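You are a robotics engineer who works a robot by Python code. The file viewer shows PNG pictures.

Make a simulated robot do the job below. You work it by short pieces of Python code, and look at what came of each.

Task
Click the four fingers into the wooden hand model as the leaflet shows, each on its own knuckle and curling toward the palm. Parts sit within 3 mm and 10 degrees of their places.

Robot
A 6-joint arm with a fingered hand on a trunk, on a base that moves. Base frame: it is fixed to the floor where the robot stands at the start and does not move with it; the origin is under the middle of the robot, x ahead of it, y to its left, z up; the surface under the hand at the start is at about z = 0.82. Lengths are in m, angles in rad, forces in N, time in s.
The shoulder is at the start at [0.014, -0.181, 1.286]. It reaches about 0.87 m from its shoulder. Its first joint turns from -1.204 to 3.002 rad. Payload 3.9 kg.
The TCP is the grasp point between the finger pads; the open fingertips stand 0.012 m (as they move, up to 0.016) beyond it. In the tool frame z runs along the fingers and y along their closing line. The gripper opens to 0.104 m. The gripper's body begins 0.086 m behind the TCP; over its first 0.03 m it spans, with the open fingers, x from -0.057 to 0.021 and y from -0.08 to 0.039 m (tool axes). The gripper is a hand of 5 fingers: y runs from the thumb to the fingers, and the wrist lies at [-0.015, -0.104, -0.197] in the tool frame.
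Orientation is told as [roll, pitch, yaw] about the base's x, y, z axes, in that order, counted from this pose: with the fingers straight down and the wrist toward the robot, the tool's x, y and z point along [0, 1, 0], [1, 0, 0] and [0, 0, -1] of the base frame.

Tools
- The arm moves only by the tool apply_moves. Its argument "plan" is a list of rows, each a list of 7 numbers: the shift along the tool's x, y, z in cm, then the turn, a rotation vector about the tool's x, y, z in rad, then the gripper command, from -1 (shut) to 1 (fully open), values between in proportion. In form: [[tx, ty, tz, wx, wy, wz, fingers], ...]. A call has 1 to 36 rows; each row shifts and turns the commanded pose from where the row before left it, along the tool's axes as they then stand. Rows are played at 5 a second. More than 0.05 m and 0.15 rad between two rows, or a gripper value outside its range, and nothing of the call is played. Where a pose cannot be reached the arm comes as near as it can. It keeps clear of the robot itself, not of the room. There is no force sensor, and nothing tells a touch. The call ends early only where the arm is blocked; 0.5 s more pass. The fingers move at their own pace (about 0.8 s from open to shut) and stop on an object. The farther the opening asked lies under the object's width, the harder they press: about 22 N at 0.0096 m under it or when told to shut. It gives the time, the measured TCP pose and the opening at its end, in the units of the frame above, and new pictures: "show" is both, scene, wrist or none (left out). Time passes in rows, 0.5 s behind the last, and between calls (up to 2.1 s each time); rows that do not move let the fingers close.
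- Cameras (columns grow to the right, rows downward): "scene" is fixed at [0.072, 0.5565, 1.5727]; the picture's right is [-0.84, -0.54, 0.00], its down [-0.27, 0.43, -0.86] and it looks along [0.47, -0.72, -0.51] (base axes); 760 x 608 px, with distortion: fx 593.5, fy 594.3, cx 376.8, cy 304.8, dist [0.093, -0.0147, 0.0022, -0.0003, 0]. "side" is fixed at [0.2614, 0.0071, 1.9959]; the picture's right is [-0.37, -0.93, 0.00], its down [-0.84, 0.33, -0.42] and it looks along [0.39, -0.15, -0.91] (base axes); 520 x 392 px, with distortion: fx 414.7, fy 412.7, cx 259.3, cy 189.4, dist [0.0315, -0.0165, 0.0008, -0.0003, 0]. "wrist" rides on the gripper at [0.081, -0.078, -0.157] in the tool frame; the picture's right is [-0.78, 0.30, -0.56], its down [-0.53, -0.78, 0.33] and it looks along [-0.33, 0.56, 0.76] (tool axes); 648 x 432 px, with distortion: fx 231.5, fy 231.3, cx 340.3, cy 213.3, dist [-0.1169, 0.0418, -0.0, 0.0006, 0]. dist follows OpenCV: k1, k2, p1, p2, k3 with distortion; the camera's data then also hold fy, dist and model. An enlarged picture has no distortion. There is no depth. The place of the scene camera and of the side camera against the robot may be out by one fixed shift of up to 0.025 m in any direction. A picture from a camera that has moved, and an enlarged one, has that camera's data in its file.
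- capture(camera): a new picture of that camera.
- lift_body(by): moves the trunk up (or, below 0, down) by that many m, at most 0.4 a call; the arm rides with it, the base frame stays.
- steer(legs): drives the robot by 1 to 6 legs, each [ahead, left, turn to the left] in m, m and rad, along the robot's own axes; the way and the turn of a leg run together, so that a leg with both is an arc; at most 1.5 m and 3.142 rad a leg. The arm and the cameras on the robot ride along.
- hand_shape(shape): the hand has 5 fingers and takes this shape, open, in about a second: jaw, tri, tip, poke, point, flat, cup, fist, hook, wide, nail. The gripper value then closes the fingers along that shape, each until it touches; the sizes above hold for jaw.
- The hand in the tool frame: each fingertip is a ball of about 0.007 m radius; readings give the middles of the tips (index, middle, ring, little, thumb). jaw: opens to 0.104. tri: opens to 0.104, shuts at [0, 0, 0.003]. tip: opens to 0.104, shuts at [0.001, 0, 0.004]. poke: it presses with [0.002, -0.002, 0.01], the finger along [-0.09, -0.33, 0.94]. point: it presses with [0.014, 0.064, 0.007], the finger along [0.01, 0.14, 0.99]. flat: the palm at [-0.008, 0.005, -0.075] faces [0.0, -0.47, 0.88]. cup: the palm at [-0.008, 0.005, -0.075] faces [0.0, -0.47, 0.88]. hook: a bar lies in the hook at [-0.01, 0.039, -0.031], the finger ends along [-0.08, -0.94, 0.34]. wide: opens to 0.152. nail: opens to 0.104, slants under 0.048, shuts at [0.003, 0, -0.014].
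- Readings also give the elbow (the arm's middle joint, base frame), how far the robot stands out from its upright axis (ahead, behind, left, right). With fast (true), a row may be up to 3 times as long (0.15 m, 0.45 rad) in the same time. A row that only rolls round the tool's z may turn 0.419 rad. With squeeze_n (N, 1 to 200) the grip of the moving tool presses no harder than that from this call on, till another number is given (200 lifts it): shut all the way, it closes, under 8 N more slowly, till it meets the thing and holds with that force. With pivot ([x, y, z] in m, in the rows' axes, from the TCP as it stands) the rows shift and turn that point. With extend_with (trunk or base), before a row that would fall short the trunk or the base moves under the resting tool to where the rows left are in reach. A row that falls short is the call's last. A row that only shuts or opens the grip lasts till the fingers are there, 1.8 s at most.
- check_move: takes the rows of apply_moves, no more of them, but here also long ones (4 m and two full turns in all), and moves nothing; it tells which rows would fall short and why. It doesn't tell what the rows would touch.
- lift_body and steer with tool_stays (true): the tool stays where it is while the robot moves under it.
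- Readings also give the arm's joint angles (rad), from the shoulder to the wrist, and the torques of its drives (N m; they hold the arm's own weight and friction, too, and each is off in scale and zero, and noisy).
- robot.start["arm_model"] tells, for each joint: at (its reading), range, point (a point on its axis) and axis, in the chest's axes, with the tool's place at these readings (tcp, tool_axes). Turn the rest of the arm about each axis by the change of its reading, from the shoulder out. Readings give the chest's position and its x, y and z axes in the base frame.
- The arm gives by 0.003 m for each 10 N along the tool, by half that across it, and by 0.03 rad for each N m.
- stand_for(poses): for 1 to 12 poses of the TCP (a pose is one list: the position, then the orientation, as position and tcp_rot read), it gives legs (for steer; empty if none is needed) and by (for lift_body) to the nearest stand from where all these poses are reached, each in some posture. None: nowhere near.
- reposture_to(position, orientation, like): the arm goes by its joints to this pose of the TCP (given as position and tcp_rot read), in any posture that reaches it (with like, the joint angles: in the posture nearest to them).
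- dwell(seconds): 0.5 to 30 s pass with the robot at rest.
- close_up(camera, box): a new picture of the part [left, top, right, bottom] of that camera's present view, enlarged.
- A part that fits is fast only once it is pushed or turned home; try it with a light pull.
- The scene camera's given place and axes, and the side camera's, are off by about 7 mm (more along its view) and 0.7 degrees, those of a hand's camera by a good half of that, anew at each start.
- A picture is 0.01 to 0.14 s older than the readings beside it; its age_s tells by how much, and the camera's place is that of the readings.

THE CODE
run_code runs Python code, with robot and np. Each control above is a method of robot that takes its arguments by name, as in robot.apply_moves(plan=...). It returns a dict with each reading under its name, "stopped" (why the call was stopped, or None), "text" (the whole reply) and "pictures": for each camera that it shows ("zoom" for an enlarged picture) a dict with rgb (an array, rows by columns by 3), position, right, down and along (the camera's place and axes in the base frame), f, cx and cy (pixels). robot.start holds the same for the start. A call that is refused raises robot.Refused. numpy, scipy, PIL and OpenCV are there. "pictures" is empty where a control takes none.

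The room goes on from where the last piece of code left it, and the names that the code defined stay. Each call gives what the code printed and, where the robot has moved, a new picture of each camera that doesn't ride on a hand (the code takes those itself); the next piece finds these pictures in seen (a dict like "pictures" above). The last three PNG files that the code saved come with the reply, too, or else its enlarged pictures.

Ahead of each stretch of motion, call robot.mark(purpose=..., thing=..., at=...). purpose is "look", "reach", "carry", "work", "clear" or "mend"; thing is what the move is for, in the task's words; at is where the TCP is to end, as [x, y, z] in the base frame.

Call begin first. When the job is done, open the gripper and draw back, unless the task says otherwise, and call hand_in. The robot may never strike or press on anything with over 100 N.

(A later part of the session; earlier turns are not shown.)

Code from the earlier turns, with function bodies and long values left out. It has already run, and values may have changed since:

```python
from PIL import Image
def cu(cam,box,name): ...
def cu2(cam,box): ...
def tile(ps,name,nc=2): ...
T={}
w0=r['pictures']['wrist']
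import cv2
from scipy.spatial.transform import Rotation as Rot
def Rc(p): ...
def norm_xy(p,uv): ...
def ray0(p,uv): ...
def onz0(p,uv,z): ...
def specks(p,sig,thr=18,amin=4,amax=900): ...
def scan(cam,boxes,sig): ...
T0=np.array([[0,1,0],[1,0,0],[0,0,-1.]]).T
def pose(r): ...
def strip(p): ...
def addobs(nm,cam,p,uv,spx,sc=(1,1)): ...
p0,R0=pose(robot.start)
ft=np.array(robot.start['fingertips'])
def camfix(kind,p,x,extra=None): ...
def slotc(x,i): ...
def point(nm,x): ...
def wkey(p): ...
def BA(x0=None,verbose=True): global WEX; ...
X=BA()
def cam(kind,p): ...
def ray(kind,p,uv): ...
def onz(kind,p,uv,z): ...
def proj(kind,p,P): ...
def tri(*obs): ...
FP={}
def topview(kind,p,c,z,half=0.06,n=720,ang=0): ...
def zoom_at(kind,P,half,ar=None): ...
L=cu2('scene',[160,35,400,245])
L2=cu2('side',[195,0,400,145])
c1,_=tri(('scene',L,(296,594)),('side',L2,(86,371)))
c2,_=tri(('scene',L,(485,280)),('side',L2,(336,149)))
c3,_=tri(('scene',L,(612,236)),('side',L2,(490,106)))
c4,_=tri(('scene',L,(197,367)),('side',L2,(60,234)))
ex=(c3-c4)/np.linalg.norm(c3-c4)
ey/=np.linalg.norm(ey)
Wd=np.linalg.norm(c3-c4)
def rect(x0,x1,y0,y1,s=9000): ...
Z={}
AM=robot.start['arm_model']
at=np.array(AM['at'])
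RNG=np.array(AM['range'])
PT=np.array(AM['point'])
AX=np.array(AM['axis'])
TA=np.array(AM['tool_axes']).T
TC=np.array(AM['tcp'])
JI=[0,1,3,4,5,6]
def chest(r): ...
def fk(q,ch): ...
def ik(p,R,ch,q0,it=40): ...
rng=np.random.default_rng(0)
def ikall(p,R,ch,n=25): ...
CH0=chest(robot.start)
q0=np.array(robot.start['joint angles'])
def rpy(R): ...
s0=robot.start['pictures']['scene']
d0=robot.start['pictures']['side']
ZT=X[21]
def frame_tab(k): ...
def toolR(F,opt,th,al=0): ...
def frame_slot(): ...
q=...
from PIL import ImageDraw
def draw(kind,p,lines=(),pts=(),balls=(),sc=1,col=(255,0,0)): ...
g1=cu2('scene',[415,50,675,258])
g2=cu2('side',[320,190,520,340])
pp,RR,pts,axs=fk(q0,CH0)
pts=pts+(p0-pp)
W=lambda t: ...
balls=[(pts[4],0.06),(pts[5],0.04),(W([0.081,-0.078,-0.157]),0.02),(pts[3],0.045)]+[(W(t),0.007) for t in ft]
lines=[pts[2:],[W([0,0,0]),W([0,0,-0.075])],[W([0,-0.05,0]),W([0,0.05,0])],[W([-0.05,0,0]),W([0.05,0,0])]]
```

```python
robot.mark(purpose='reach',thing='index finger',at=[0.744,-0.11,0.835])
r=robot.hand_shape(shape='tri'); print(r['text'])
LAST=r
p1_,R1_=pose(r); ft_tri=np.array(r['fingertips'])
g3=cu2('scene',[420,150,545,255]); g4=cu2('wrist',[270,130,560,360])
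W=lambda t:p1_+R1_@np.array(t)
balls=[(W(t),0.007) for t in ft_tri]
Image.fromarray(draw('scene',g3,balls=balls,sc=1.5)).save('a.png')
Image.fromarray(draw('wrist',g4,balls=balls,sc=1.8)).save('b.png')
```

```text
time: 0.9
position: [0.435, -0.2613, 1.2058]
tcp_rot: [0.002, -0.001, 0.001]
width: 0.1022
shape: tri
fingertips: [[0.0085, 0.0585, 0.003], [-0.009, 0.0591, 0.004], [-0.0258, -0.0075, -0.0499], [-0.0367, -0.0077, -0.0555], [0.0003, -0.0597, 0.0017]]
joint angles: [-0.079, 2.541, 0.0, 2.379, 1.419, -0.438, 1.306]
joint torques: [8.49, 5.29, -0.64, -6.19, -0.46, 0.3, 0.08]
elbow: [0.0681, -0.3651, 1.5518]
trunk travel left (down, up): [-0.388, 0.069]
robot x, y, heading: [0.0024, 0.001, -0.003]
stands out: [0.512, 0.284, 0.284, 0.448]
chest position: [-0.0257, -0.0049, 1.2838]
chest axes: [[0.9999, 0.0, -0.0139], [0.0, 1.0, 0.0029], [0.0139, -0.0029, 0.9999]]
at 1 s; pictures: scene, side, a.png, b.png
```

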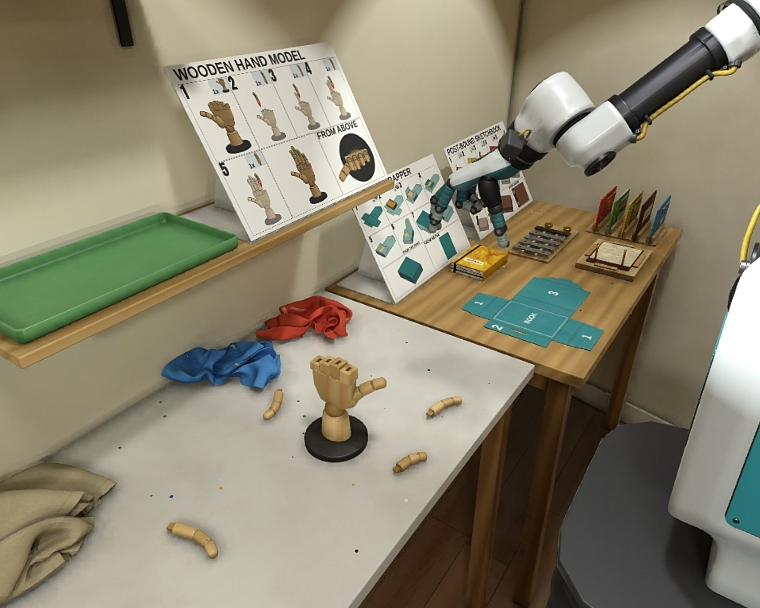

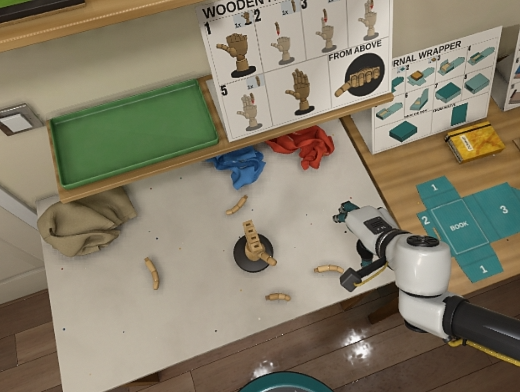

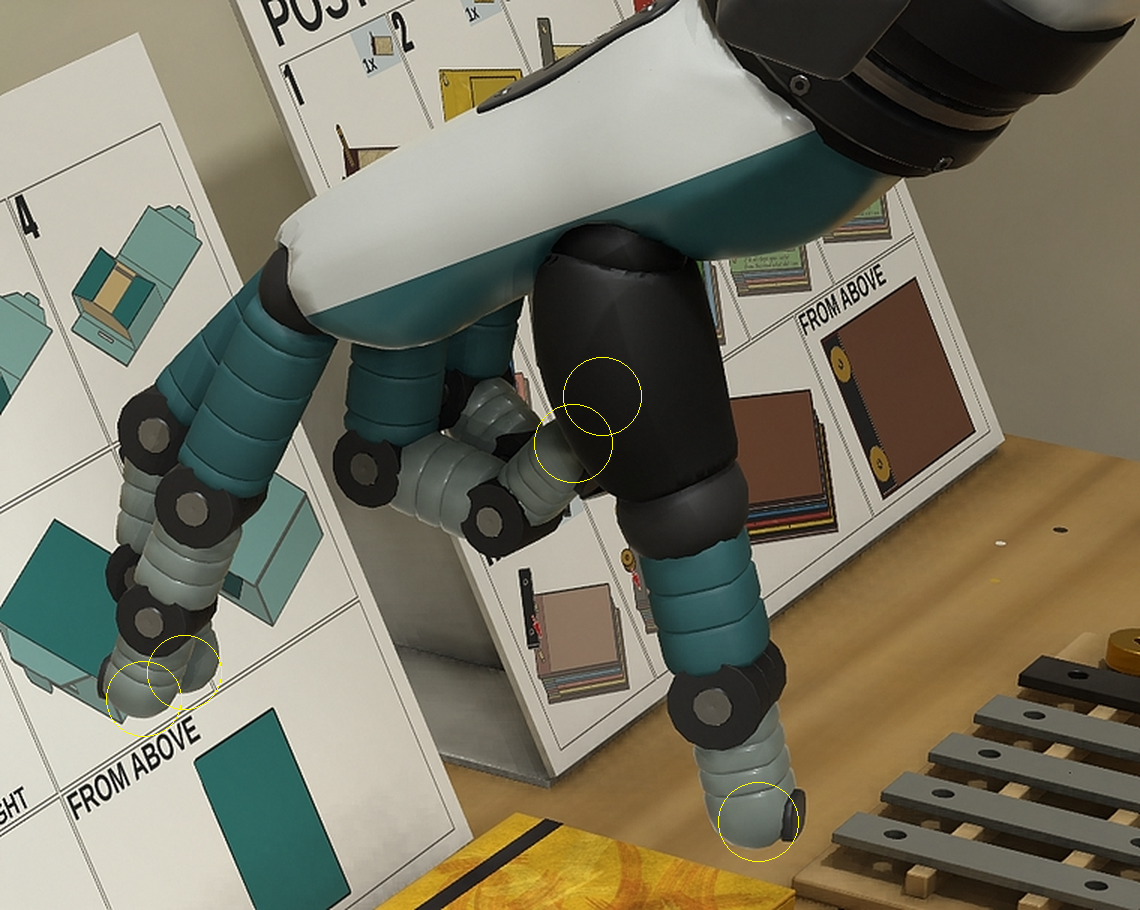

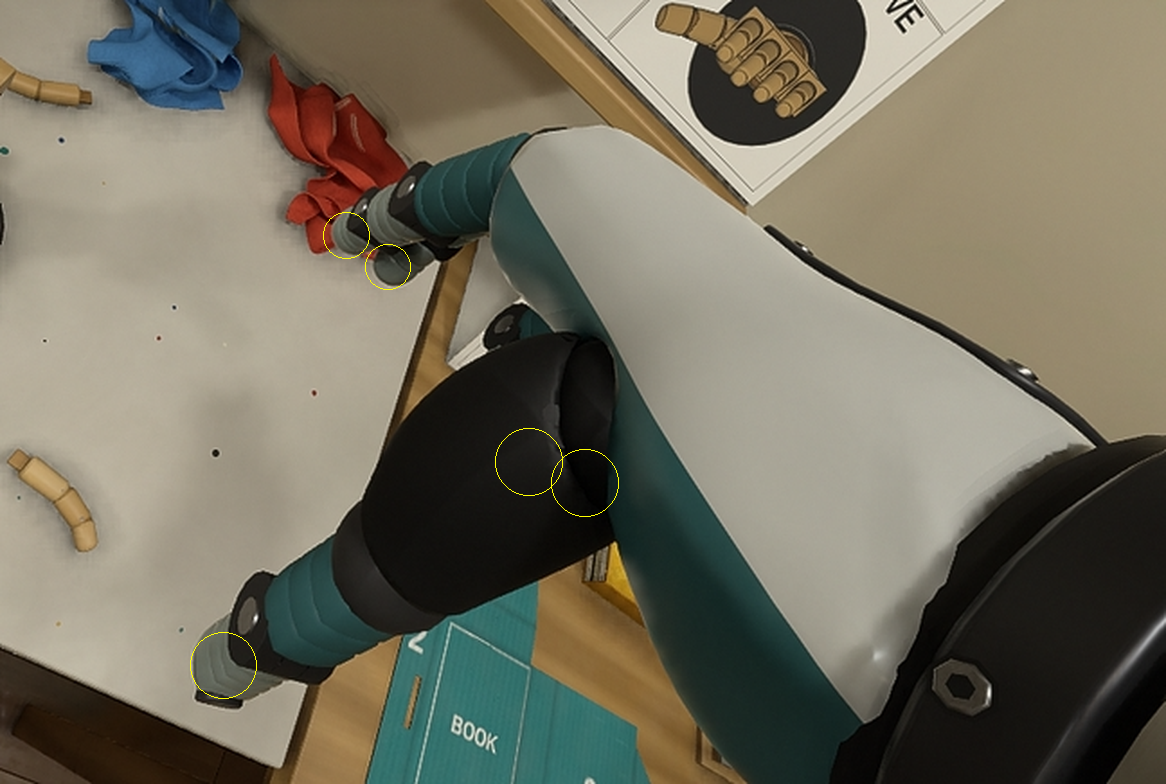

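```python
print(g4['position'],w0['position'],g4['along'],w0['along'])
# wrist geometry
pp,RR,pts,axs=fk(q0,CH0)
A_=np.c_[axs[3],-axs[4]]; t=np.linalg.lstsq(A_,pts[4]-pts[3],rcond=None)[0]; print('J5/J6 meet',t,pts[3]+axs[3]*t[0]-(pts[4]+axs[4]*t[1]))
print('cap1',tri(('scene',g1,(982/1.8,603/1.8)),('side',g2,(620/2.4,850/2.4)))[0]-pts[4], axs[4])
print('cap2',tri(('scene',g1,(645/1.8,185/1.8)),('side',g2,(645/2.4,303/2.4)))[0]-pts[4])
print('cam box',(tri(('scene',g1,(515/1.8,487/1.8)),('side',g2,(193/2.4,560/2.4)))[0]-p0)@R0)
def onplane(kind,p,uv,P0,n):
    o,d=ray(kind,p,uv); return o+d*(((P0-o)@n)/(d@n))[:,None]
for nm,uv,x in [('iDIP',(148,622),.016),('iPIP',(190,508),.018),('iMCP',(290,290),.018),('mPIP',(152,432),-.002),('tIP',(711,707),.009),('tMCP',(683,505),.004),('tCMC',(615,280),.006),('rPIP',(364,468),-.02),('rDIP',(489,522),-.019),('palm',(370,347),.012),('palm2',(520,290),.012),('palm3',(780,258),0.0)]:
    print(nm,(onplane('scene',g3,np.array(uv)/1.5,p0+R0[:,0]*x,R0[:,0])[0]-p0)@R0)
print('base disc',tri(('scene',cu2('scene',[285,340,405,470]),(338,447)),('side',T['H'],(241,240))))
```

```text
[ 0.3582 -0.1789  1.3645] [ 0.3587 -0.1789  1.3642] [ 0.5548 -0.3304 -0.7636] [ 0.5552 -0.3309 -0.7631]
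J5/J6 meet [ 0.206  -0.0617] [-0.      0.0001  0.    ]
cap1 [-0.0759  0.0245 -0.055 ] [ 0.771  -0.259   0.5818]
cap2 [ 0.0311 -0.0107  0.027 ]
cam box [ 0.0849 -0.0837 -0.1721]
iDIP [ 0.016   0.0535 -0.0131]
iPIP [ 0.018   0.0453 -0.0376]
iMCP [ 0.018   0.0285 -0.0812]
mPIP [-0.002   0.0639 -0.042 ]
tIP [ 0.009  -0.053  -0.0188]
tMCP [ 0.004  -0.042  -0.0521]
tCMC [ 0.006  -0.0263 -0.0898]
rPIP [-0.02    0.0292 -0.0366]
rDIP [-0.019   0.0033 -0.0319]
palm [ 0.012   0.0153 -0.0717]
palm2 [ 0.012  -0.0117 -0.087 ]
palm3 [ 0.     -0.0527 -0.0968]
base disc (array([ 0.5939, -0.1047,  0.8289]), np.float64(0.0002247330240554067))
at 1 s; pictures: 097_zoom.png
```

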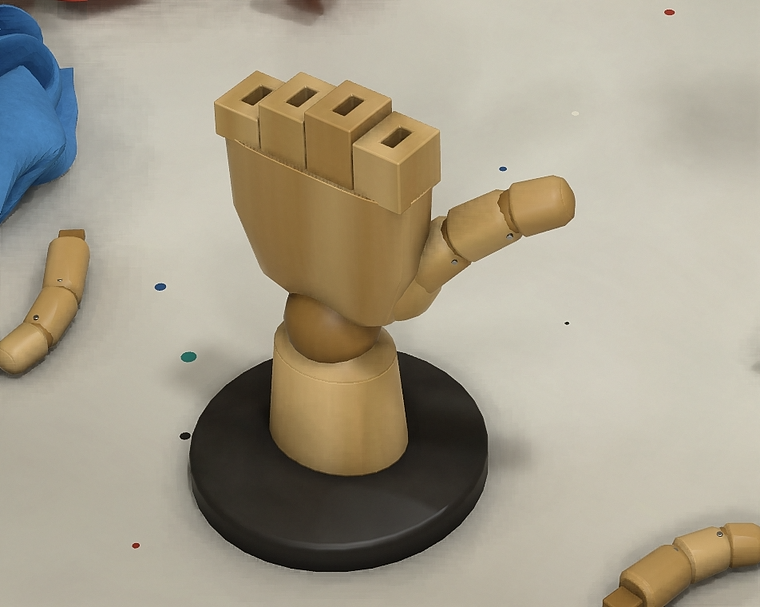

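```python
import time
LEN={'A':(0.038,0.0275,0.024),'B':(0.0325,0.0238,0.021),'D':(0.0325,0.0238,0.021),'C':(0.025,0.0188,0.017)}
BEND=np.radians([0,17,35])
def joints_local(k):   # part frame: origin at shoulder, x=u, y=c, z=-n
    P=[np.zeros(3)]
    for l,b in zip(LEN[k],BEND): P.append(P[-1]+l*np.array([np.cos(b),np.sin(b),0]))
    return np.array(P)
def part_tab(k):
    F=frame_tab(k); J=joints_local(k)
    pin2=J[2]-0.003*np.array([np.cos(BEND[1]),np.sin(BEND[1]),0])
    o=FP[k]['p2']-F@pin2; o[2]=ZT+0.0083
    return o,F
def seg(a,b,r,r2=None,n=None):
    a,b=np.array(a,float),np.array(b,float); r2=r if r2 is None else r2
    n=n or max(2,int(np.linalg.norm(b-a)/(0.6*min(r,r2)))+1); t=np.linspace(0,1,n)[:,None]
    return np.c_[a+(b-a)*t,r+(r2-r)*t]
def hand_spheres(shape,w,over=0.0025):
    h=w/2+0.007; S_=[]
    def finger(x,xm,mz,h,tz,ym=0.0285):
        f=(h-0.015)/0.044
        tip=[x,h,tz]; dip=[x+(xm-x)*.2,h+0.009*(1-f)-0.003*f,tz-0.0155]; pip=[x+(xm-x)*.5,0.033*(1-f)+0.047*f+(h-0.015-0.044*f),tz-0.038 if tz>-0.01 else tz-0.03]; mcp=[xm,ym,mz]
        return [seg(tip,dip,0.007,0.0075),seg(dip,pip,0.0075,0.0085),seg(pip,mcp,0.0085,0.0095)]
    S_+=finger(0.0085 if shape=='tri' else 0.006,0.012,-0.078,h,0.004)+finger(-0.009 if shape=='tri' else -0.011,-0.009,-0.076,h,0.004)
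    if shape=='tri':
        S_+=[seg([-.026,-.0075,-.05],[-.027,.003,-.032],.0075),seg([-.027,.003,-.032],[-.028,.029,-.0366],.008),seg([-.028,.029,-.0366],[-.029,.027,-.078],.009),
             seg([-.037,-.0077,-.0555],[-.04,.003,-.041],.007),seg([-.04,.003,-.041],[-.044,.022,-.046],.0075),seg([-.044,.022,-.046],[-.048,.02,-.083],.009)]
    else:
        S_+=finger(-0.027,-0.029,-0.078,h+0.001-over,0.0)+finger(-0.042,-0.048,-0.083,h+0.003-over,-0.013,0.022)
    f=(h-0.015)/0.045
    ip=[0.002,-h-0.009*(1-f)+0.007*f,-0.018]; mc=[0.004,-0.033*(1-f)-0.042*f,-0.051]
    S_+=[seg([0,-h,0.003],ip,0.0075,0.009),seg(ip,mc,0.009,0.011),seg(mc,[0.006,-0.0275,-0.075],0.012,0.016),seg([0.006,-0.0275,-0.075],[0.006,-0.026,-0.09],0.016)]
    for x in (0.01,-0.008,-0.026,-0.044):
        S_.append(seg([x,0.018,-0.085],[x*0.75-0.003,-0.04,-0.115],0.0135,0.016))
    S_.append(seg([-0.012,-0.058,-0.135],[-0.0115,-0.104,-0.197],0.036,0.04))
    S_+=[np.array([[0.084,-0.083,-0.169,0.022]]),seg([0.07,-0.08,-0.165],[0.02,-0.075,-0.157],0.009)]
    return np.vstack(S_)
def arm_spheres(q,ch):
    p,R,pts,axs=fk(q,ch)
    m=pts[4]-0.0617*axs[4]
    return np.vstack([seg(pts[4]+0.015*axs[4],pts[4]-0.07*axs[4],0.045),seg(m,m-0.07*axs[3],0.045),seg(m,m-0.27*axs[3],0.036,0.045),np.r_[pts[2],0.07][None]])
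def dbox(P,c,h,yaw=0):
    d=P[:,:3]-c; ca,sa=np.cos(yaw),np.sin(yaw)
    d=np.c_[ca*d[:,0]+sa*d[:,1],-sa*d[:,0]+ca*d[:,1],d[:,2]]
    e=np.abs(d)-h
    return np.linalg.norm(np.maximum(e,0),axis=1)+np.minimum(e.max(1),0)-P[:,3]
def dsph(P,Q): return (np.linalg.norm(P[:,None,:3]-Q[None,:,:3],axis=2)-Q[:,3]).min(1)-P[:,3]
def dpart(P,k,o,F):
    L=(P[:,:3]-o)@F; J=joints_local(k); D=[]
    for i in range(3):
        rr=0.004; hw=[0.0086,0.0083,0.008][i]
        D.append(dbox(np.c_[L,P[:,3]+rr],(J[i]+J[i+1])/2,np.array([LEN[k][i]/2,hw,hw])-rr,BEND[i]))
    return np.min(D,0)
THUMB=seg([0.5113,-0.1293,0.9671],[0.568,-0.113,0.925],0.0105,0.013)
def clear(P,placed=(),table=True,detail=False):
    D={}
    if table: D['table']=dbox(P,np.array([0.68,-0.03,ZT-0.04]),np.array([0.305,0.5,0.04])).min()
    D['shelf']=dbox(P,np.array([0.88,-0.13,1.3]),np.array([0.125,0.42,0.165])).min()
    D['knuck']=min(dbox(P,slotc(X,i)-[0,0,0.06],np.array([0.0107,0.0135,0.06]),X[24]).min() for i in range(4))
    D['stand']=min(dbox(P,np.array([0.594,-0.105,ZT+0.006]),np.array([0.045,0.045,0.007])).min(),dsph(P,seg([0.594,-0.105,0.84],[0.594,-0.105,0.9],0.024)).min())
    D['thumb']=dsph(P,THUMB).min()
    for k,i in placed: D['f%d'%i]=dpart(P,k,slotc(X,i),frame_slot()).min()
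    return D if detail else min(D.values())
def toW(S_,p,R): return np.c_[S_[:,:3]@R.T+p,S_[:,3]]
def grasp_local(k,opt,th,ph,s=0.5,dz=0.003,al=None):
    # tool pose in part frame; fingertip middles (tool z=0.0035) stand dz above the part's axis
    J=joints_local(k); c=J[1]+(J[2]-J[1])*s
    R=toolR(np.eye(3),opt,th,BEND[1] if al is None else al)@Rot.from_rotvec([ph,0,0]).as_matrix()
    return c+np.array([0,0,-dz])-R[:,2]*0.0035,R
def compose(o,F,g): return o+F@g[0],F@g[1]
def chest_at(bx,by,yaw,dz):
    Rz=Rot.from_rotvec([0,0,yaw+0.003]).as_matrix()
    return np.array([bx,by,dz])+Rz@(CH0[0]-[0.0024,0.001,0]),Rz@CH0[1]
oB,FB=part_tab('B')
for th in (-15,-8,0,8):
  for ph in (-10,-5,0,5):
    g=grasp_local('B',1,np.radians(th),np.radians(ph))
    p,R=compose(oB,FB,g); d=clear(toW(hand_spheres('tri',0.035),p,R),detail=True)
    p2,R2=compose(slotc(X,0),frame_slot(),g); d2=clear(toW(hand_spheres('tri',0.035),p2,R2),detail=True)
    print(th,ph,{k:round(v*1000) for k,v in d.items()},{k:round(v*1000) for k,v in d2.items()})
```

```text
-15 -10 {'table': 0, 'shelf': 144, 'knuck': -8, 'stand': 56, 'thumb': 62} {'table': 138, 'shelf': 205, 'knuck': 15, 'stand': 75, 'thumb': 10}
-15 -5 {'table': 2, 'shelf': 125, 'knuck': 7, 'stand': 65, 'thumb': 78} {'table': 135, 'shelf': 207, 'knuck': 14, 'stand': 74, 'thumb': 6}
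-15 0 {'table': 1, 'shelf': 106, 'knuck': 17, 'stand': 68, 'thumb': 93} {'table': 133, 'shelf': 209, 'knuck': 14, 'stand': 72, 'thumb': 2}
-15 5 {'table': -1, 'shelf': 89, 'knuck': 30, 'stand': 70, 'thumb': 108} {'table': 132, 'shelf': 212, 'knuck': 13, 'stand': 71, 'thumb': -3}
-8 -10 {'table': 0, 'shelf': 144, 'knuck': -8, 'stand': 48, 'thumb': 59} {'table': 147, 'shelf': 205, 'knuck': 20, 'stand': 84, 'thumb': 11}
-8 -5 {'table': 2, 'shelf': 125, 'knuck': 5, 'stand': 58, 'thumb': 73} {'table': 145, 'shelf': 207, 'knuck': 19, 'stand': 82, 'thumb': 7}
-8 0 {'table': 3, 'shelf': 107, 'knuck': 17, 'stand': 67, 'thumb': 86} {'table': 143, 'shelf': 209, 'knuck': 19, 'stand': 80, 'thumb': 3}
-8 5 {'table': 0, 'shelf': 89, 'knuck': 29, 'stand': 69, 'thumb': 99} {'table': 141, 'shelf': 212, 'knuck': 17, 'stand': 79, 'thumb': -2}
0 -10 {'table': 0, 'shelf': 148, 'knuck': -13, 'stand': 39, 'thumb': 48} {'table': 159, 'shelf': 206, 'knuck': 23, 'stand': 93, 'thumb': 14}
0 -5 {'table': 2, 'shelf': 129, 'knuck': -6, 'stand': 50, 'thumb': 63} {'table': 156, 'shelf': 208, 'knuck': 23, 'stand': 91, 'thumb': 10}
0 0 {'table': 4, 'shelf': 110, 'knuck': 3, 'stand': 61, 'thumb': 77} {'table': 154, 'shelf': 209, 'knuck': 22, 'stand': 89, 'thumb': 6}
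0 5 {'table': 2, 'shelf': 92, 'knuck': 16, 'stand': 68, 'thumb': 91} {'table': 152, 'shelf': 211, 'knuck': 21, 'stand': 88, 'thumb': 3}
8 -10 {'table': 0, 'shelf': 154, 'knuck': -29, 'stand': 31, 'thumb': 39} {'table': 167, 'shelf': 206, 'knuck': 24, 'stand': 99, 'thumb': 20}
8 -5 {'table': 2, 'shelf': 135, 'knuck': -19, 'stand': 43, 'thumb': 54} {'table': 166, 'shelf': 208, 'knuck': 23, 'stand': 98, 'thumb': 16}
8 0 {'table': 3, 'shelf': 117, 'knuck': -6, 'stand': 54, 'thumb': 69} {'table': 164, 'shelf': 209, 'knuck': 23, 'stand': 97, 'thumb': 12}
8 5 {'table': 1, 'shelf': 99, 'knuck': 8, 'stand': 66, 'thumb': 84} {'table': 163, 'shelf': 210, 'knuck': 21, 'stand': 96, 'thumb': 9}
at 1 s; pictures: none, as the robot has not moved
```

```python
def Rax(a,t):
    K=np.array([[0,-a[2],a[1]],[a[2],0,-a[0]],[-a[1],a[0],0]]); return np.eye(3)+np.sin(t)*K+(1-np.cos(t))*K@K
AXn=AX/np.maximum(np.linalg.norm(AX,axis=1),1e-9)[:,None]
def fk(q,ch):
    R=np.eye(3); t=np.zeros(3); pts=[];axs=[]
    for j in JI:
        pts.append(R@PT[j]+t); axs.append(R@AXn[j])
        Rj=Rax(AXn[j],q[j]-at[j])
        t=t+R@(PT[j]-Rj@PT[j]); R=R@Rj
    cp,cR=ch
    return cp+cR@(R@TC+t), cR@R@TA, np.array(pts)@cR.T+cp, np.array(axs)@cR.T
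def ik(p,R,ch,q0,it=30):
    q=np.array(q0,float); pe=9
    for i in range(it):
        pp,RR,pts,axs=fk(q,ch)
        e=np.r_[p-pp,0.2*cv2.Rodrigues(R@RR.T)[0].ravel()]; ne=np.linalg.norm(e)
        if ne<1e-4 or (i>8 and abs(pe-ne)<1e-4): break
        pe=ne
        J=np.r_[np.cross(axs,pp-pts).T,0.2*axs.T]
        dq=np.linalg.solve(J.T@J+1e-5*np.eye(6),J.T@e)
        dq*=min(1,0.5/np.abs(dq).max())
        q[JI]+=dq; q=np.clip(q,RNG[:,0],RNG[:,1])
    return q,ne
SEEDS=[[a,b,0,c,d,e,f] for (a,b,c) in ((0.4,0.2,1.4),(0.6,2.3,1.4)) for d in (-1.8,0,1.8) for e in (-1,1) for f in (-1.5,1.5)]
def ikall(p,R,ch,seeds=SEEDS):
    out=[]
    for s in seeds:
        q,e=ik(p,R,ch,s)
        if e<1e-3 and not any(np.abs(q-o).max()<0.05 for o in out): out.append(q)
    return out
def margin(q): return np.minimum(q-RNG[:,0],RNG[:,1]-q)[JI].min()
def smin(q,ch):
    pp,RR,pts,axs=fk(q,ch); J=np.r_[np.cross(axs,pp-pts).T,0.2*axs.T]; return np.linalg.svd(J)[1][-1]
gB=grasp_local('B',1,np.radians(-5),np.radians(3),s=0.55)
PB=compose(oB,FB,gB); QB=compose(slotc(X,0),frame_slot(),gB)
t0=time.time(); out=[]
for bx in (0.07,0.12):
  for by in (-0.1,0,0.1,0.2,0.3):
    for yaw in (-0.3,0,0.3,0.6):
      for dz in (-0.3,-0.2,-0.1):
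        ch=chest_at(bx,by,yaw,dz)
        sh=ch[0]+ch[1]@PT[1]
        if np.linalg.norm(PB[0]+PB[1]@[-.0115,-.104,-.197]-sh)>0.67: continue
        for q in ikall(*PB,ch):
            c=clear(arm_spheres(q,ch))
            if c>0.005: out.append((bx,by,yaw,dz,q,c,margin(q),smin(q,ch)))
print(time.time()-t0)
for o in out: print(o[:4],o[4].round(2),'cl',round(o[5]*1000),'m',round(o[6],2),'s',round(o[7],3))
```

```text
38.68252730369568
(0.07, -0.1, 0.6, -0.3) [-0.59  2.42  0.    1.45 -0.77  0.46 -2.84] cl 16 m 0.15 s 0.049
(0.07, -0.1, 0.6, -0.2) [ 0.63  0.74  0.    1.48 -2.49  1.52 -2.91] cl 11 m 0.09 s 0.087
(0.07, -0.1, 0.6, -0.2) [-0.82  2.42  0.    1.45 -0.79  0.24 -2.8 ] cl 15 m 0.15 s 0.03
(0.07, -0.1, 0.6, -0.2) [-0.78  2.41  0.    1.79  0.94 -0.24  1.78] cl 19 m 0.15 s 0.029
(0.07, -0.1, 0.6, -0.1) [ 0.48  0.68  0.    1.38 -2.53  1.28 -2.94] cl 16 m 0.06 s 0.096
(0.07, -0.1, 0.6, -0.1) [-1.09  2.44  0.    1.46 -0.24 -0.05  2.97] cl 20 m 0.03 s 0.0
(0.07, 0, 0, -0.2) [ 1.01  0.07  0.    0.99 -2.83  1.44  2.86] cl 21 m 0.03 s 0.079
(0.07, 0, 0, -0.1) [ 0.9   0.07  0.    0.84 -2.82  1.2   2.79] cl 22 m 0.05 s 0.069
(0.07, 0, 0.3, -0.1) [ 0.67  0.45  0.    1.18 -2.59  1.29  2.99] cl 20 m 0.01 s 0.092
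(0.07, 0, 0.6, -0.3) [-0.39  2.09  0.    1.45 -1.06  0.64 -2.9 ] cl 16 m 0.1 s 0.05
(0.07, 0, 0.6, -0.2) [ 0.42  1.06  0.    1.46 -2.15  1.32 -2.93] cl 16 m 0.08 s 0.063
(0.07, 0, 0.6, -0.1) [ 0.28  0.96  0.    1.37 -2.22  1.12 -2.99] cl 17 m 0.01 s 0.076
(0.07, 0, 0.6, -0.1) [-0.99  2.14  0.    1.43 -0.53  0.05  2.96] cl 20 m 0.04 s 0.013
(0.07, 0, 0.6, -0.1) [-0.98  2.11  0.    1.61  0.29 -0.13  2.11] cl 24 m 0.18 s 0.018
(0.07, 0.1, 0, -0.2) [ 1.02  0.26  0.    0.91 -2.67  1.43  2.73] cl 14 m 0.19 s 0.075
(0.07, 0.1, 0, -0.1) [ 0.92  0.24  0.    0.77 -2.64  1.2   2.64] cl 18 m 0.22 s 0.063
(0.07, 0.1, 0.3, -0.3) [-0.72  2.4   0.    1.31 -0.22  0.51  2.66] cl 23 m 0.16 s 0.058
(0.07, 0.1, 0.3, -0.2) [ 0.76  0.7   0.    1.2  -2.37  1.45  2.94] cl 20 m 0.06 s 0.086
(0.07, 0.1, 0.3, -0.2) [-0.92  2.4   0.    1.38  0.1   0.27  2.34] cl 27 m 0.17 s 0.034
(0.07, 0.1, 0.3, -0.1) [ 0.62  0.65  0.    1.09 -2.36  1.23  2.86] cl 21 m 0.14 s 0.083
(0.07, 0.1, 0.6, -0.1) [-0.84  1.84  0.    1.34 -0.69  0.23  2.8 ] cl 22 m 0.2 s 0.022
(0.07, 0.2, 0, -0.1) [ 1.03  0.39  0.    0.49 -2.49  1.13  2.41] cl 7 m 0.37 s 0.039
(0.07, 0.2, 0.3, -0.3) [-0.71  2.22  0.    1.14 -0.25  0.66  2.5 ] cl 26 m 0.34 s 0.055
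(0.07, 0.2, 0.3, -0.2) [ 0.74  0.87  0.    1.02 -2.19  1.38  2.75] cl 19 m 0.25 s 0.069
(0.07, 0.2, 0.3, -0.2) [-0.92  2.21  0.    1.21  0.03  0.44  2.23] cl 26 m 0.23 s 0.049
(0.07, 0.2, 0.3, -0.1) [ 0.62  0.8   0.    0.9  -2.16  1.17  2.64] cl 21 m 0.36 s 0.067
(0.07, 0.3, 0, -0.2) [ 1.37  0.37  0.    0.35  0.5  -1.29 -0.66] cl 13 m 0.32 s 0.005
(0.07, 0.3, 0.3, -0.3) [-0.81  2.12  0.    0.86 -0.12  0.86  2.26] cl 26 m 0.35 s 0.045
(0.07, 0.3, 0.3, -0.2) [-1.03  2.12  0.    0.93  0.16  0.67  2.03] cl 24 m 0.12 s 0.047
(0.07, 0.3, 0.6, -0.1) [-0.51  1.44  0.    0.83 -0.7   0.71  2.25] cl 26 m 0.64 s 0.003
(0.12, -0.1, 0.6, -0.3) [-0.47  2.39  0.    1.64 -1.05  0.47 -2.55] cl 14 m 0.17 s 0.047
(0.12, -0.1, 0.6, -0.2) [ 0.5   0.81  0.    1.69 -2.43  1.56 -2.76] cl 5 m 0.24 s 0.078
(0.12, -0.1, 0.6, -0.2) [-0.69  2.32  0.    1.98  0.77 -0.39  1.89] cl 22 m 0.25 s 0.046
(0.12, -0.1, 0.6, -0.2) [-0.71  2.43  0.    1.62 -1.26  0.25 -2.31] cl 14 m 0.14 s 0.026
(0.12, -0.1, 0.6, -0.1) [ 0.33  0.73  0.    1.61 -2.51  1.33 -2.8 ] cl 15 m 0.2 s 0.088
(0.12, -0.1, 0.6, -0.1) [-1.01  2.37  0.    1.76  0.12 -0.29  2.54] cl 25 m 0.14 s 0.037
(0.12, 0, 0, -0.1) [ 0.71  0.08  0.    1.2  -2.81  1.36  2.85] cl 21 m 0.05 s 0.096
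(0.12, 0, 0.3, -0.2) [-0.85  2.57  0.    1.66  0.    0.05  2.61] cl 24 m 0.0 s 0.009
(0.12, 0, 0.6, -0.3) [ 0.48  1.26  0.    1.66 -1.99  1.49 -2.75] cl 15 m 0.25 s 0.039
(0.12, 0, 0.6, -0.3) [-0.15  1.93  0.    1.65 -1.41  0.8  -2.66] cl 15 m 0.35 s 0.046
(0.12, 0, 0.6, -0.2) [ 0.19  1.27  0.    1.67 -2.01  1.2  -2.71] cl 15 m 0.29 s 0.041
(0.12, 0, 0.6, -0.2) [-0.44  1.95  0.    1.65 -1.51  0.53 -2.54] cl 14 m 0.46 s 0.041
(0.12, 0, 0.6, -0.1) [ 0.08  1.1   0.    1.59 -2.16  1.05 -2.78] cl 15 m 0.22 s 0.063
(0.12, 0, 0.6, -0.1) [-0.85  1.95  0.    1.86  0.42 -0.36  1.84] cl 21 m 0.31 s 0.038
(0.12, 0, 0.6, -0.1) [-0.86  2.15  0.    1.55 -1.57  0.14 -2.27] cl 14 m 0.29 s 0.011
(0.12, 0.1, -0.3, -0.1) [ 0.94 -0.06  0.    0.75 -2.79  1.22  2.56] cl 6 m 0.07 s 0.059
(0.12, 0.1, 0, -0.2) [ 0.85  0.31  0.    1.23 -2.61  1.56  2.83] cl 5 m 0.18 s 0.099
(0.12, 0.1, 0, -0.1) [ 0.72  0.28  0.    1.12 -2.6   1.34  2.74] cl 20 m 0.26 s 0.091
(0.12, 0.1, 0.3, -0.3) [-0.55  2.3   0.    1.5  -0.56  0.48  2.92] cl 21 m 0.09 s 0.051
(0.12, 0.1, 0.3, -0.2) [-0.78  2.28  0.    1.53 -0.38  0.23  2.72] cl 23 m 0.28 s 0.032
(0.12, 0.1, 0.3, -0.1) [ 0.43  0.74  0.    1.35 -2.29  1.25  3.  ] cl 20 m 0.0 s 0.09
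(0.12, 0.2, -0.3, -0.1) [ 1.06 -0.09  0.    0.67  0.33 -1.24 -0.54] cl 8 m 0.31 s 0.041
(0.12, 0.2, -0.3, -0.1) [ 1.1   0.09  0.    0.43 -2.62  1.12  2.35] cl 7 m 0.24 s 0.031
(0.12, 0.2, 0.3, -0.3) [-0.47  2.07  0.    1.34 -0.66  0.66  2.74] cl 23 m 0.26 s 0.051
(0.12, 0.2, 0.3, -0.3) [-0.43  2.27  0.    1.64  2.34 -0.49  0.01] cl 10 m 0.29 s 0.021
(0.12, 0.2, 0.3, -0.2) [ 0.5   1.02  0.    1.27 -2.    1.34  2.91] cl 21 m 0.09 s 0.064
(0.12, 0.2, 0.3, -0.2) [-0.72  2.05  0.    1.38 -0.46  0.41  2.54] cl 25 m 0.43 s 0.04
(0.12, 0.2, 0.3, -0.2) [-0.68  2.28  0.    1.62  2.44 -0.25 -0.1 ] cl 15 m 0.28 s 0.007
(0.12, 0.2, 0.3, -0.1) [ 0.37  0.92  0.    1.17 -2.02  1.14  2.8 ] cl 22 m 0.2 s 0.073
(0.12, 0.2, 0.3, -0.1) [-1.06  2.42  0.    1.28 -2.71 -0.29 -1.1 ] cl 24 m 0.09 s 0.041
(0.12, 0.3, 0, -0.3) [-0.96  2.49  0.    0.97  0.23  0.8   2.11] cl 24 m 0.07 s 0.055
(0.12, 0.3, 0, -0.2) [-1.14  2.5   0.    1.03  0.47  0.64  1.88] cl 22 m 0.02 s 0.05
(0.12, 0.3, 0.3, -0.3) [-0.41  2.12  0.    1.36  2.47 -0.7  -0.33] cl 22 m 0.4 s 0.024
(0.12, 0.3, 0.3, -0.3) [-0.47  1.94  0.    1.09 -0.58  0.84  2.48] cl 26 m 0.52 s 0.044
(0.12, 0.3, 0.3, -0.2) [-0.7   2.15  0.    1.3   2.78 -0.5  -0.6 ] cl 25 m 0.08 s 0.021
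(0.12, 0.3, 0.3, -0.2) [ 0.5   1.13  0.    1.   -1.83  1.29  2.63] cl 7 m 0.38 s 0.049
(0.12, 0.3, 0.3, -0.2) [-0.74  1.92  0.    1.14 -0.33  0.6   2.26] cl 26 m 0.42 s 0.04
(0.12, 0.3, 0.3, -0.1) [ 0.41  1.01  0.    0.88 -1.82  1.11  2.49] cl 14 m 0.51 s 0.055
(0.12, 0.3, 0.3, -0.1) [-1.11  2.03  0.    1.2   0.43  0.41  1.67] cl 14 m 0.04 s 0.04
(0.12, 0.3, 0.3, -0.1) [-1.14  2.27  0.    1.01 -2.76 -0.53 -1.16] cl 23 m 0.01 s 0.046
at 1 s; pictures: none, as the robot has not moved
```

```python
def interp(P0,P1,n):
    rv=Rot.from_matrix(P0[1].T@P1[1]).as_rotvec()
    return [(P0[0]+(P1[0]-P0[0])*t,P0[1]@Rot.from_rotvec(rv*t).as_matrix()) for t in np.linspace(0,1,n+1)[1:]]
def track(path,q,ch):
    qs=[]
    for p,R in path:
        q2,e=ik(p,R,ch,q)
        if e>1e-3 or np.abs(q2-q).max()>0.9: return None
        qs.append(q2); q=q2
    return qs
def up(P,d): return (P[0]+np.array(d,float),P[1])
oA,FA=part_tab('A')
gA=grasp_local('A',1,np.radians(8),0); PA=compose(oA,FA,gA); QA=compose(slotc(X,1),frame_slot(),gA)
gA2=grasp_local('A',2,np.radians(5),0); PA2=compose(oA,FA,gA2); QA2=compose(slotc(X,1),frame_slot(),gA2)
pathB=[PB]+interp(PB,up(PB,[0,-0.03,0.06]),2)+interp(up(PB,[0,-0.03,0.06]),up(QB,[0,0,0.06]),12)+[QB]
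pathA=interp(QB,up(QB,[-0.05,0.03,0.08]),2)+interp(up(QB,[-0.05,0.03,0.08]),up(PA,[0,0,0.1]),14)+[PA]+[up(PA,[0,0,0.1])]+interp(up(PA,[0,0,0.1]),up(QA,[0,0,0.08]),14)+[QA]
t0=time.time(); out=[]
for bx in (0.08,):
  for by in (0.05,0.12,0.19,0.26,0.33):
    for yaw in (0,0.15,0.3,0.45,0.6):
      for dz in (-0.3,-0.22,-0.14,-0.06):
        ch=chest_at(bx,by,yaw,dz)
        sh=ch[0]+ch[1]@PT[1]
        if np.linalg.norm(PB[0]+PB[1]@[-.0115,-.104,-.197]-sh)>0.67: continue
        for q in ikall(*PB,ch):
            c=clear(arm_spheres(q,ch))
            if c<0.012: continue
            qs=track(pathB,q,ch)
            if qs is None: continue
            qa=track(pathA,qs[-1],ch)
            print((bx,by,yaw,dz),q.round(2),qs[-1].round(2),'cl',round(c*1000),round(clear(arm_spheres(qs[-1],ch))*1000),'m',round(min(map(margin,qs)),2),'s',round(min(smin(a,ch) for a in qs),3),
                  None if qa is None else (round(min(map(margin,qa)),2),round(min(smin(a,ch) for a in qa),3)))
print(time.time()-t0)
```

```text
(0.08, 0.26, 0, -0.06) [ 1.16  0.3   0.    0.32  0.57 -1.05 -0.7 ] [-0.11  0.23  0.    2.07 -0.85 -0.87  2.85] cl 26 106 m 0.15 s 0.002 None
29.850314617156982
at 1 s; pictures: none, as the robot has not moved
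```

```python
oD,FD=part_tab('D'); oC,FC=part_tab('C')
gD=grasp_local('D',2,np.radians(8),0); PD=compose(oD,FD,gD); QD=compose(slotc(X,2),frame_slot(),gD)
gC=grasp_local('C',2,np.radians(8),0); PC=compose(oC,FC,gC); QC=compose(slotc(X,3),frame_slot(),gC)
for st in [(0.08,0.1,0,-0.1),(0.08,0.2,0.3,-0.2),(0.08,0.3,0.3,-0.28),(0.08,0.15,0.5,-0.2),(0.04,0.1,0.3,-0.0)]:
    ch=chest_at(*st); print(st)
    for nm,P in dict(PB=PB,QB=QB,PA=PA,QA=QA,PA2=PA2,QA2=QA2,PD=PD,QD=QD,PC=PC,QC=QC).items():
        print('  ',nm,[ (list(q[JI].round(1).tolist()),round(clear(arm_spheres(q,ch))*1000)) for q in ikall(*P,ch)])
```

```text
(0.08, 0.1, 0, -0.1)
   PB [([0.9, 0.0, 1.0, 0.3, -1.3, -0.3], -15), ([0.9, 0.2, 0.9, -2.6, 1.2, 2.7], 17)]
   QB [([-0.1, -0.3, 2.5, 2.3, 0.9, -1.0], 155)]
   PA [([0.7, -0.2, 1.1, -2.7, 1.5, 1.8], 64)]
   QA [([0.1, -0.2, 2.5, 2.4, 1.3, -1.2], 133)]
   PA2 []
   QA2 [([-0.1, 0.6, 2.4, 0.9, -0.4, -1.4], 120), ([-0.0, 0.7, 2.0, -1.3, 0.3, 0.8], 98), ([-0.8, 2.3, 2.0, -1.4, -1.1, 1.8], 121)]
   PD [([-0.5, 1.8, 2.0, -2.4, 0.6, -1.6], 156)]
   QD [([0.0, 0.6, 2.3, 1.0, -0.5, -1.5], 104), ([0.0, 0.7, 1.9, -1.4, 0.5, 0.9], 88)]
   PC [([-0.1, -0.2, 2.3, -0.3, -1.6, 0.4], 130), ([-0.1, 0.7, 2.3, -2.8, 1.6, -2.2], 131), ([-1.0, 2.4, 2.4, 0.1, -1.1, 2.9], 127)]
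   QC [([0.1, 0.5, 2.2, 1.1, -0.6, -1.6], 82), ([0.1, 0.6, 1.8, -1.4, 0.5, 0.8], 71), ([-1.0, 2.4, 1.8, -1.3, -1.2, 2.0], 80)]
(0.08, 0.2, 0.3, -0.2)
   PB [([0.7, 0.7, 1.4, 0.8, -1.5, -0.1], -48), ([0.7, 0.9, 1.1, -2.2, 1.4, 2.8], 22), ([-0.9, 2.2, 1.3, -0.1, 0.4, 2.3], 26)]
   QB []
   PA [([0.6, 0.2, 1.8, 0.8, -2.0, -0.8], -52), ([0.7, 0.4, 1.5, -2.2, 1.8, 2.1], -32)]
   QA [([0.1, 1.9, 2.5, -2.5, 1.7, 0.4], 158)]
   PA2 []
   QA2 []
   PD []
   QD []
   PC []
   QC []
(0.08, 0.3, 0.3, -0.28)
   PB [([0.9, 0.9, 1.2, 0.9, -1.6, -0.3], -44), ([1.0, 1.0, 0.8, -2.2, 1.5, 2.5], -19), ([-0.8, 2.1, 0.9, -0.2, 0.8, 2.3], 26)]
   QB []
   PA [([0.7, 0.6, 1.9, 1.3, -2.0, -0.6], -79), ([0.8, 0.7, 1.5, -1.9, 1.9, 2.1], -57), ([-0.6, 2.3, 1.7, 0.0, 0.6, 1.3], 63)]
   QA []
   PA2 []
   QA2 []
   PD []
   QD []
   PC []
   QC []
(0.08, 0.15, 0.5, -0.2)
   PB [([0.1, 1.3, 1.7, 1.2, -1.1, 0.4], -14), ([-0.3, 1.8, 1.7, 1.5, -0.6, 0.5], -15), ([-0.5, 1.8, 1.3, -1.0, 0.6, 2.9], 20)]
   QB []
   PA [([0.5, 0.4, 2.0, 0.9, -1.9, -0.6], -62), ([0.6, 0.6, 1.6, -2.1, 1.6, 2.3], -27), ([-0.7, 2.5, 2.0, 1.1, 0.2, 0.5], 94)]
   QA []
   PA2 []
   QA2 []
   PD []
   QD []
   PC []
   QC []
(0.04, 0.1, 0.3, -0.0)
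   PB [([0.7, 0.4, 0.9, 0.5, -1.1, -0.3], 5), ([0.7, 0.5, 0.6, -2.4, 0.9, 2.6], 25)]
   QB [([-0.2, 0.2, 2.3, 2.1, 1.2, -0.3], 153)]
   PA [([0.6, -0.1, 1.2, 0.5, -1.4, -1.2], 115), ([0.7, 0.1, 0.9, -2.4, 1.3, 1.7], 56)]
   QA [([-0.0, -0.1, 2.0, -1.1, -1.1, 2.7], 155), ([-0.0, 0.4, 2.3, 2.5, 1.5, -0.5], 160)]
   PA2 []
   QA2 [([-0.6, 1.4, 1.8, -1.9, -0.7, 1.8], 121), ([-1.0, 1.8, 1.8, -1.5, -1.2, 1.7], 120)]
   PD []
   QD [([-0.5, 1.3, 1.8, -2.2, -0.5, 2.1], 103), ([-0.6, 1.3, 2.2, 1.7, 0.5, -1.9], 101)]
   PC [([-0.4, 0.3, 2.2, -0.2, -1.3, 1.1], 130)]
   QC [([-0.3, 0.8, 1.9, 0.2, 0.2, -0.7], 73), ([-0.3, 1.1, 1.7, -2.5, -0.4, 2.4], 78), ([-0.4, 0.8, 2.0, 0.6, 0.1, -1.1], 80), ([-0.4, 1.0, 2.1, 1.4, 0.2, -1.8], 81)]
at 1 s; pictures: none, as the robot has not moved
```

```python
t0=time.time(); out=[]
sPB=[[0.7,0.5,0,0.7,-2.4,0.9,2.6],[0.7,0.4,0,0.9,0.5,-1.1,-0.3]]
sQ=[[-0.1,0.1,0,2.1,-1.1,-1.0,2.7],[-0.1,0.3,0,2.3,2.2,1.2,-0.4]]
sPA=[[0.6,-0.1,0,1.2,0.5,-1.4,-1.2],[0.7,0.1,0,0.9,-2.4,1.3,1.7]]
def best(P,ch,seeds,placed=()):
    o=[]
    for s in seeds:
        q,e=ik(*P,ch,s)
        o.append(None if e>1e-3 else (q,round(clear(arm_spheres(q,ch),placed)*1000),round(margin(q),2),round(smin(q,ch),3)))
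    return o
for bx in (0.03,0.06,0.09):
  for by in (0.05,0.1,0.15,0.2,0.25):
    for yaw in (0,0.15,0.3,0.45):
      for dz in (-0.1,-0.05,0,0.04):
        ch=chest_at(bx,by,yaw,dz)
        b=best(PB,ch,sPB)
        if not any(x and x[1]>=20 and x[2]>0.15 and x[3]>0.045 for x in b): continue
        qb=best(QB,ch,sQ)
        if not any(x and x[2]>0.12 and x[3]>0.035 for x in qb): continue
        a=best(PA,ch,sPA,[('B',0)]); qa=best(QA,ch,sQ)
        if not any(x and x[2]>0.1 for x in a): continue
        f=lambda L:[x and x[1:] for x in L]
        print((bx,by,yaw,dz),'PB',f(b),'QB',f(qb),'PA',f(a),'QA',f(qa))
print(time.time()-t0)
```

```text
oat64(0.29), np.float64(0.098)), (55, np.float64(0.41), np.float64(0.086))] QA [(155, np.float64(0.31), np.float64(0.076)), (160, np.float64(0.11), np.float64(0.057))]
(0.06, 0.1, 0.3, 0.04) PB [(25, np.float64(0.48), np.float64(0.047)), (11, np.float64(0.75), np.float64(0.061))] QB [None, (153, np.float64(0.26), np.float64(0.068))] PA [(115, np.float64(0.3), np.float64(0.088)), (56, np.float64(0.43), np.float64(0.075))] QA [(156, np.float64(0.18), np.float64(0.074)), (160, np.float64(0.2), np.float64(0.065))]
(0.06, 0.1, 0.45, 0.04) PB [(24, np.float64(0.35), np.float64(0.055)), (4, np.float64(0.94), np.float64(0.07))] QB [None, (153, np.float64(0.2), np.float64(0.067))] PA [(115, np.float64(0.46), np.float64(0.099)), (49, np.float64(0.54), np.float64(0.083))] QA [(155, np.float64(0.04), np.float64(0.085)), (159, np.float64(0.14), np.float64(0.055))]
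(0.06, 0.15, 0.15, -0.05) PB [(24, np.float64(0.44), np.float64(0.054)), (-1, np.float64(0.7), np.float64(0.063))] QB [(106, np.float64(0.15), np.float64(0.06)), (154, np.float64(0.11), np.float64(0.061))] PA [(108, np.float64(0.22), np.float64(0.099)), (62, np.float64(0.37), np.float64(0.09))] QA [(135, np.float64(0.28), np.float64(0.076)), (160, np.float64(0.11), np.float64(0.055))]
(0.06, 0.15, 0.3, -0.1) PB [(23, np.float64(0.27), np.float64(0.073)), (-23, np.float64(0.67), np.float64(0.078))] QB [(93, np.float64(0.19), np.float64(0.074)), None] PA [(45, np.float64(0.28), np.float64(0.103)), (47, np.float64(0.45), np.float64(0.104))] QA [(93, np.float64(0.2), np.float64(0.072)), None]
(0.06, 0.15, 0.3, 0) PB [(25, np.float64(0.48), np.float64(0.054)), (4, np.float64(0.87), np.float64(0.065))] QB [None, (153, np.float64(0.15), np.float64(0.061))] PA [(115, np.float64(0.4), np.float64(0.102)), (57, np.float64(0.5), np.float64(0.089))] QA [(154, np.float64(0.25), np.float64(0.081)), (159, np.float64(0.13), np.float64(0.053))]
(0.06, 0.15, 0.45, 0.04) PB [(26, np.float64(0.51), np.float64(0.05)), (10, np.float64(1.01), np.float64(0.06))] QB [None, (152, np.float64(0.2), np.float64(0.061))] PA [(115, np.float64(0.57), np.float64(0.099)), (52, np.float64(0.65), np.float64(0.085))] QA [None, (158, np.float64(0.15), np.float64(0.05))]
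(0.06, 0.2, 0.45, 0) PB [(26, np.float64(0.54), np.float64(0.051)), (7, np.float64(1.01), np.float64(0.057))] QB [None, (152, np.float64(0.14), np.float64(0.04))] PA [(114, np.float64(0.57), np.float64(0.1)), (51, np.float64(0.73), np.float64(0.091))] QA [None, None]
(0.09, 0.05, 0.3, 0.04) PB [(22, np.float64(0.24), np.float64(0.066)), (0, np.float64(0.67), np.float64(0.086))] QB [None, (153, np.float64(0.19), np.float64(0.059))] PA [(115, np.float64(0.18), np.float64(0.095)), (51, np.float64(0.32), np.float64(0.081))] QA [(156, np.float64(0.09), np.float64(0.068)), (160, np.float64(0.14), np.float64(0.062))]
(0.09, 0.1, 0, 0) PB [(25, np.float64(0.29), np.float64(0.049)), (9, np.float64(0.44), np.float64(0.06))] QB [None, (154, np.float64(0.14), np.float64(0.056))] PA [None, (63, np.float64(0.19), np.float64(0.073))] QA [None, (162, np.float64(0.18), np.float64(0.063))]
(0.09, 0.1, 0.15, 0) PB [(24, np.float64(0.37), np.float64(0.067)), (-1, np.float64(0.6), np.float64(0.081))] QB [None, (154, np.float64(0.15), np.float64(0.06))] PA [(115, np.float64(0.11), np.float64(0.098)), (59, np.float64(0.28), np.float64(0.088))] QA [(160, np.float64(0.04), np.float64(0.061)), (161, np.float64(0.1), np.float64(0.058))]
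(0.09, 0.1, 0.15, 0.04) PB [(25, np.float64(0.42), np.float64(0.053)), (10, np.float64(0.59), np.float64(0.067))] QB [None, (153, np.float64(0.25), np.float64(0.06))] PA [(114, np.float64(0.13), np.float64(0.089)), (59, np.float64(0.3), np.float64(0.077))] QA [(158, np.float64(0.11), np.float64(0.06)), (161, np.float64(0.18), np.float64(0.065))]
(0.09, 0.1, 0.3, 0.04) PB [(24, np.float64(0.35), np.float64(0.062)), (3, np.float64(0.77), np.float64(0.079))] QB [None, (153, np.float64(0.19), np.float64(0.065))] PA [(115, np.float64(0.27), np.float64(0.102)), (54, np.float64(0.41), np.float64(0.087))] QA [(156, np.float64(0.18), np.float64(0.071)), (160, np.float64(0.11), np.float64(0.059))]
(0.09, 0.1, 0.45, 0.04) PB [(22, np.float64(0.22), np.float64(0.061)), (-1, np.float64(0.97), np.float64(0.078))] QB [None, (153, np.float64(0.13), np.float64(0.064))] PA [(116, np.float64(0.43), np.float64(0.103)), (43, np.float64(0.53), np.float64(0.09))] QA [(154, np.float64(0.03), np.float64(0.082)), (159, np.float64(0.06), np.float64(0.05))]
(0.09, 0.15, 0.15, -0.1) PB [(20, np.float64(0.3), np.float64(0.08)), (-26, np.float64(0.6), np.float64(0.088))] QB [(100, np.float64(0.22), np.float64(0.059)), None] PA [(53, np.float64(0.18), np.float64(0.1)), (41, np.float64(0.36), np.float64(0.107))] QA [(99, np.float64(0.2), np.float64(0.073)), None]
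(0.09, 0.15, 0.15, -0.05) PB [(24, np.float64(0.37), np.float64(0.072)), (-10, np.float64(0.72), np.float64(0.083))] QB [(107, np.float64(0.14), np.float64(0.057)), (154, np.float64(0.02), np.float64(0.054))] PA [(93, np.float64(0.19), np.float64(0.104)), (62, np.float64(0.36), np.float64(0.101))] QA [(135, np.float64(0.23), np.float64(0.073)), (160, np.float64(0.02), np.float64(0.048))]
(0.09, 0.15, 0.15, 0) PB [(25, np.float64(0.48), np.float64(0.06)), (3, np.float64(0.7), np.float64(0.072))] QB [None, (153, np.float64(0.13), np.float64(0.063))] PA [(115, np.float64(0.21), np.float64(0.102)), (62, np.float64(0.37), np.float64(0.092))] QA [(159, np.float64(0.28), np.float64(0.069)), (160, np.float64(0.1), np.float64(0.057))]
(0.09, 0.15, 0.3, -0.1) PB [(22, np.float64(0.18), np.float64(0.08)), (-31, np.float64(0.65), np.float64(0.083))] QB [(94, np.float64(0.17), np.float64(0.067)), None] PA [(28, np.float64(0.23), np.float64(0.094)), (29, np.float64(0.42), np.float64(0.112))] QA [(89, np.float64(0.11), np.float64(0.066)), None]
(0.09, 0.15, 0.3, 0.04) PB [(25, np.float64(0.48), np.float64(0.056)), (7, np.float64(0.87), np.float64(0.07))] QB [None, (153, np.float64(0.18), np.float64(0.065))] PA [(115, np.float64(0.38), np.float64(0.104)), (56, np.float64(0.51), np.float64(0.09))] QA [(155, np.float64(0.1), np.float64(0.076)), (159, np.float64(0.12), np.float64(0.056))]
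(0.09, 0.15, 0.45, 0.04) PB [(24, np.float64(0.37), np.float64(0.057)), (5, np.float64(1.06), np.float64(0.069))] QB [None, (152, np.float64(0.13), np.float64(0.058))] PA [(116, np.float64(0.56), np.float64(0.101)), (47, np.float64(0.64), np.float64(0.09))] QA [None, (158, np.float64(0.08), np.float64(0.045))]
(0.09, 0.2, 0.15, 0) PB [(27, np.float64(0.54), np.float64(0.048)), (9, np.float64(0.79), np.float64(0.059))] QB [None, (153, np.float64(0.15), np.float64(0.063))] PA [(114, np.float64(0.32), np.float64(0.105)), (65, np.float64(0.47), np.float64(0.094))] QA [(156, np.float64(0.34), np.float64(0.075)), (159, np.float64(0.1), np.float64(0.056))]
(0.09, 0.2, 0.3, 0.04) PB [(27, np.float64(0.55), np.float64(0.047)), (14, np.float64(0.95), np.float64(0.059))] QB [None, (152, np.float64(0.19), np.float64(0.062))] PA [(115, np.float64(0.5), np.float64(0.103)), (59, np.float64(0.61), np.float64(0.091))] QA [None, (158, np.float64(0.12), np.float64(0.051))]
(0.09, 0.2, 0.45, 0.04) PB [(26, np.float64(0.56), np.float64(0.053)), (12, np.float64(1.1), np.float64(0.059))] QB [None, (152, np.float64(0.16), np.float64(0.05))] PA [(116, np.float64(0.64), np.float64(0.097)), (51, np.float64(0.77), np.float64(0.089))] QA [None, None]
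(0.09, 0.25, 0.3, 0) PB [(27, np.float64(0.54), np.float64(0.047)), (10, np.float64(0.93), np.float64(0.055))] QB [None, (152, np.float64(0.15), np.float64(0.04))] PA [(109, np.float64(0.47), np.float64(0.101)), (59, np.float64(0.65), np.float64(0.096))] QA [None, None]
(0.09, 0.25, 0.45, 0.04) PB [(26, np.float64(0.5), np.float64(0.043)), (21, np.float64(0.98), np.float64(0.048))] QB [None, (152, np.float64(0.21), np.float64(0.038))] PA [(116, np.float64(0.69), np.float64(0.093)), (54, np.float64(0.83), np.float64(0.087))] QA [None, None]
6.7731475830078125
at 1 s; pictures: none, as the robot has not moved
```

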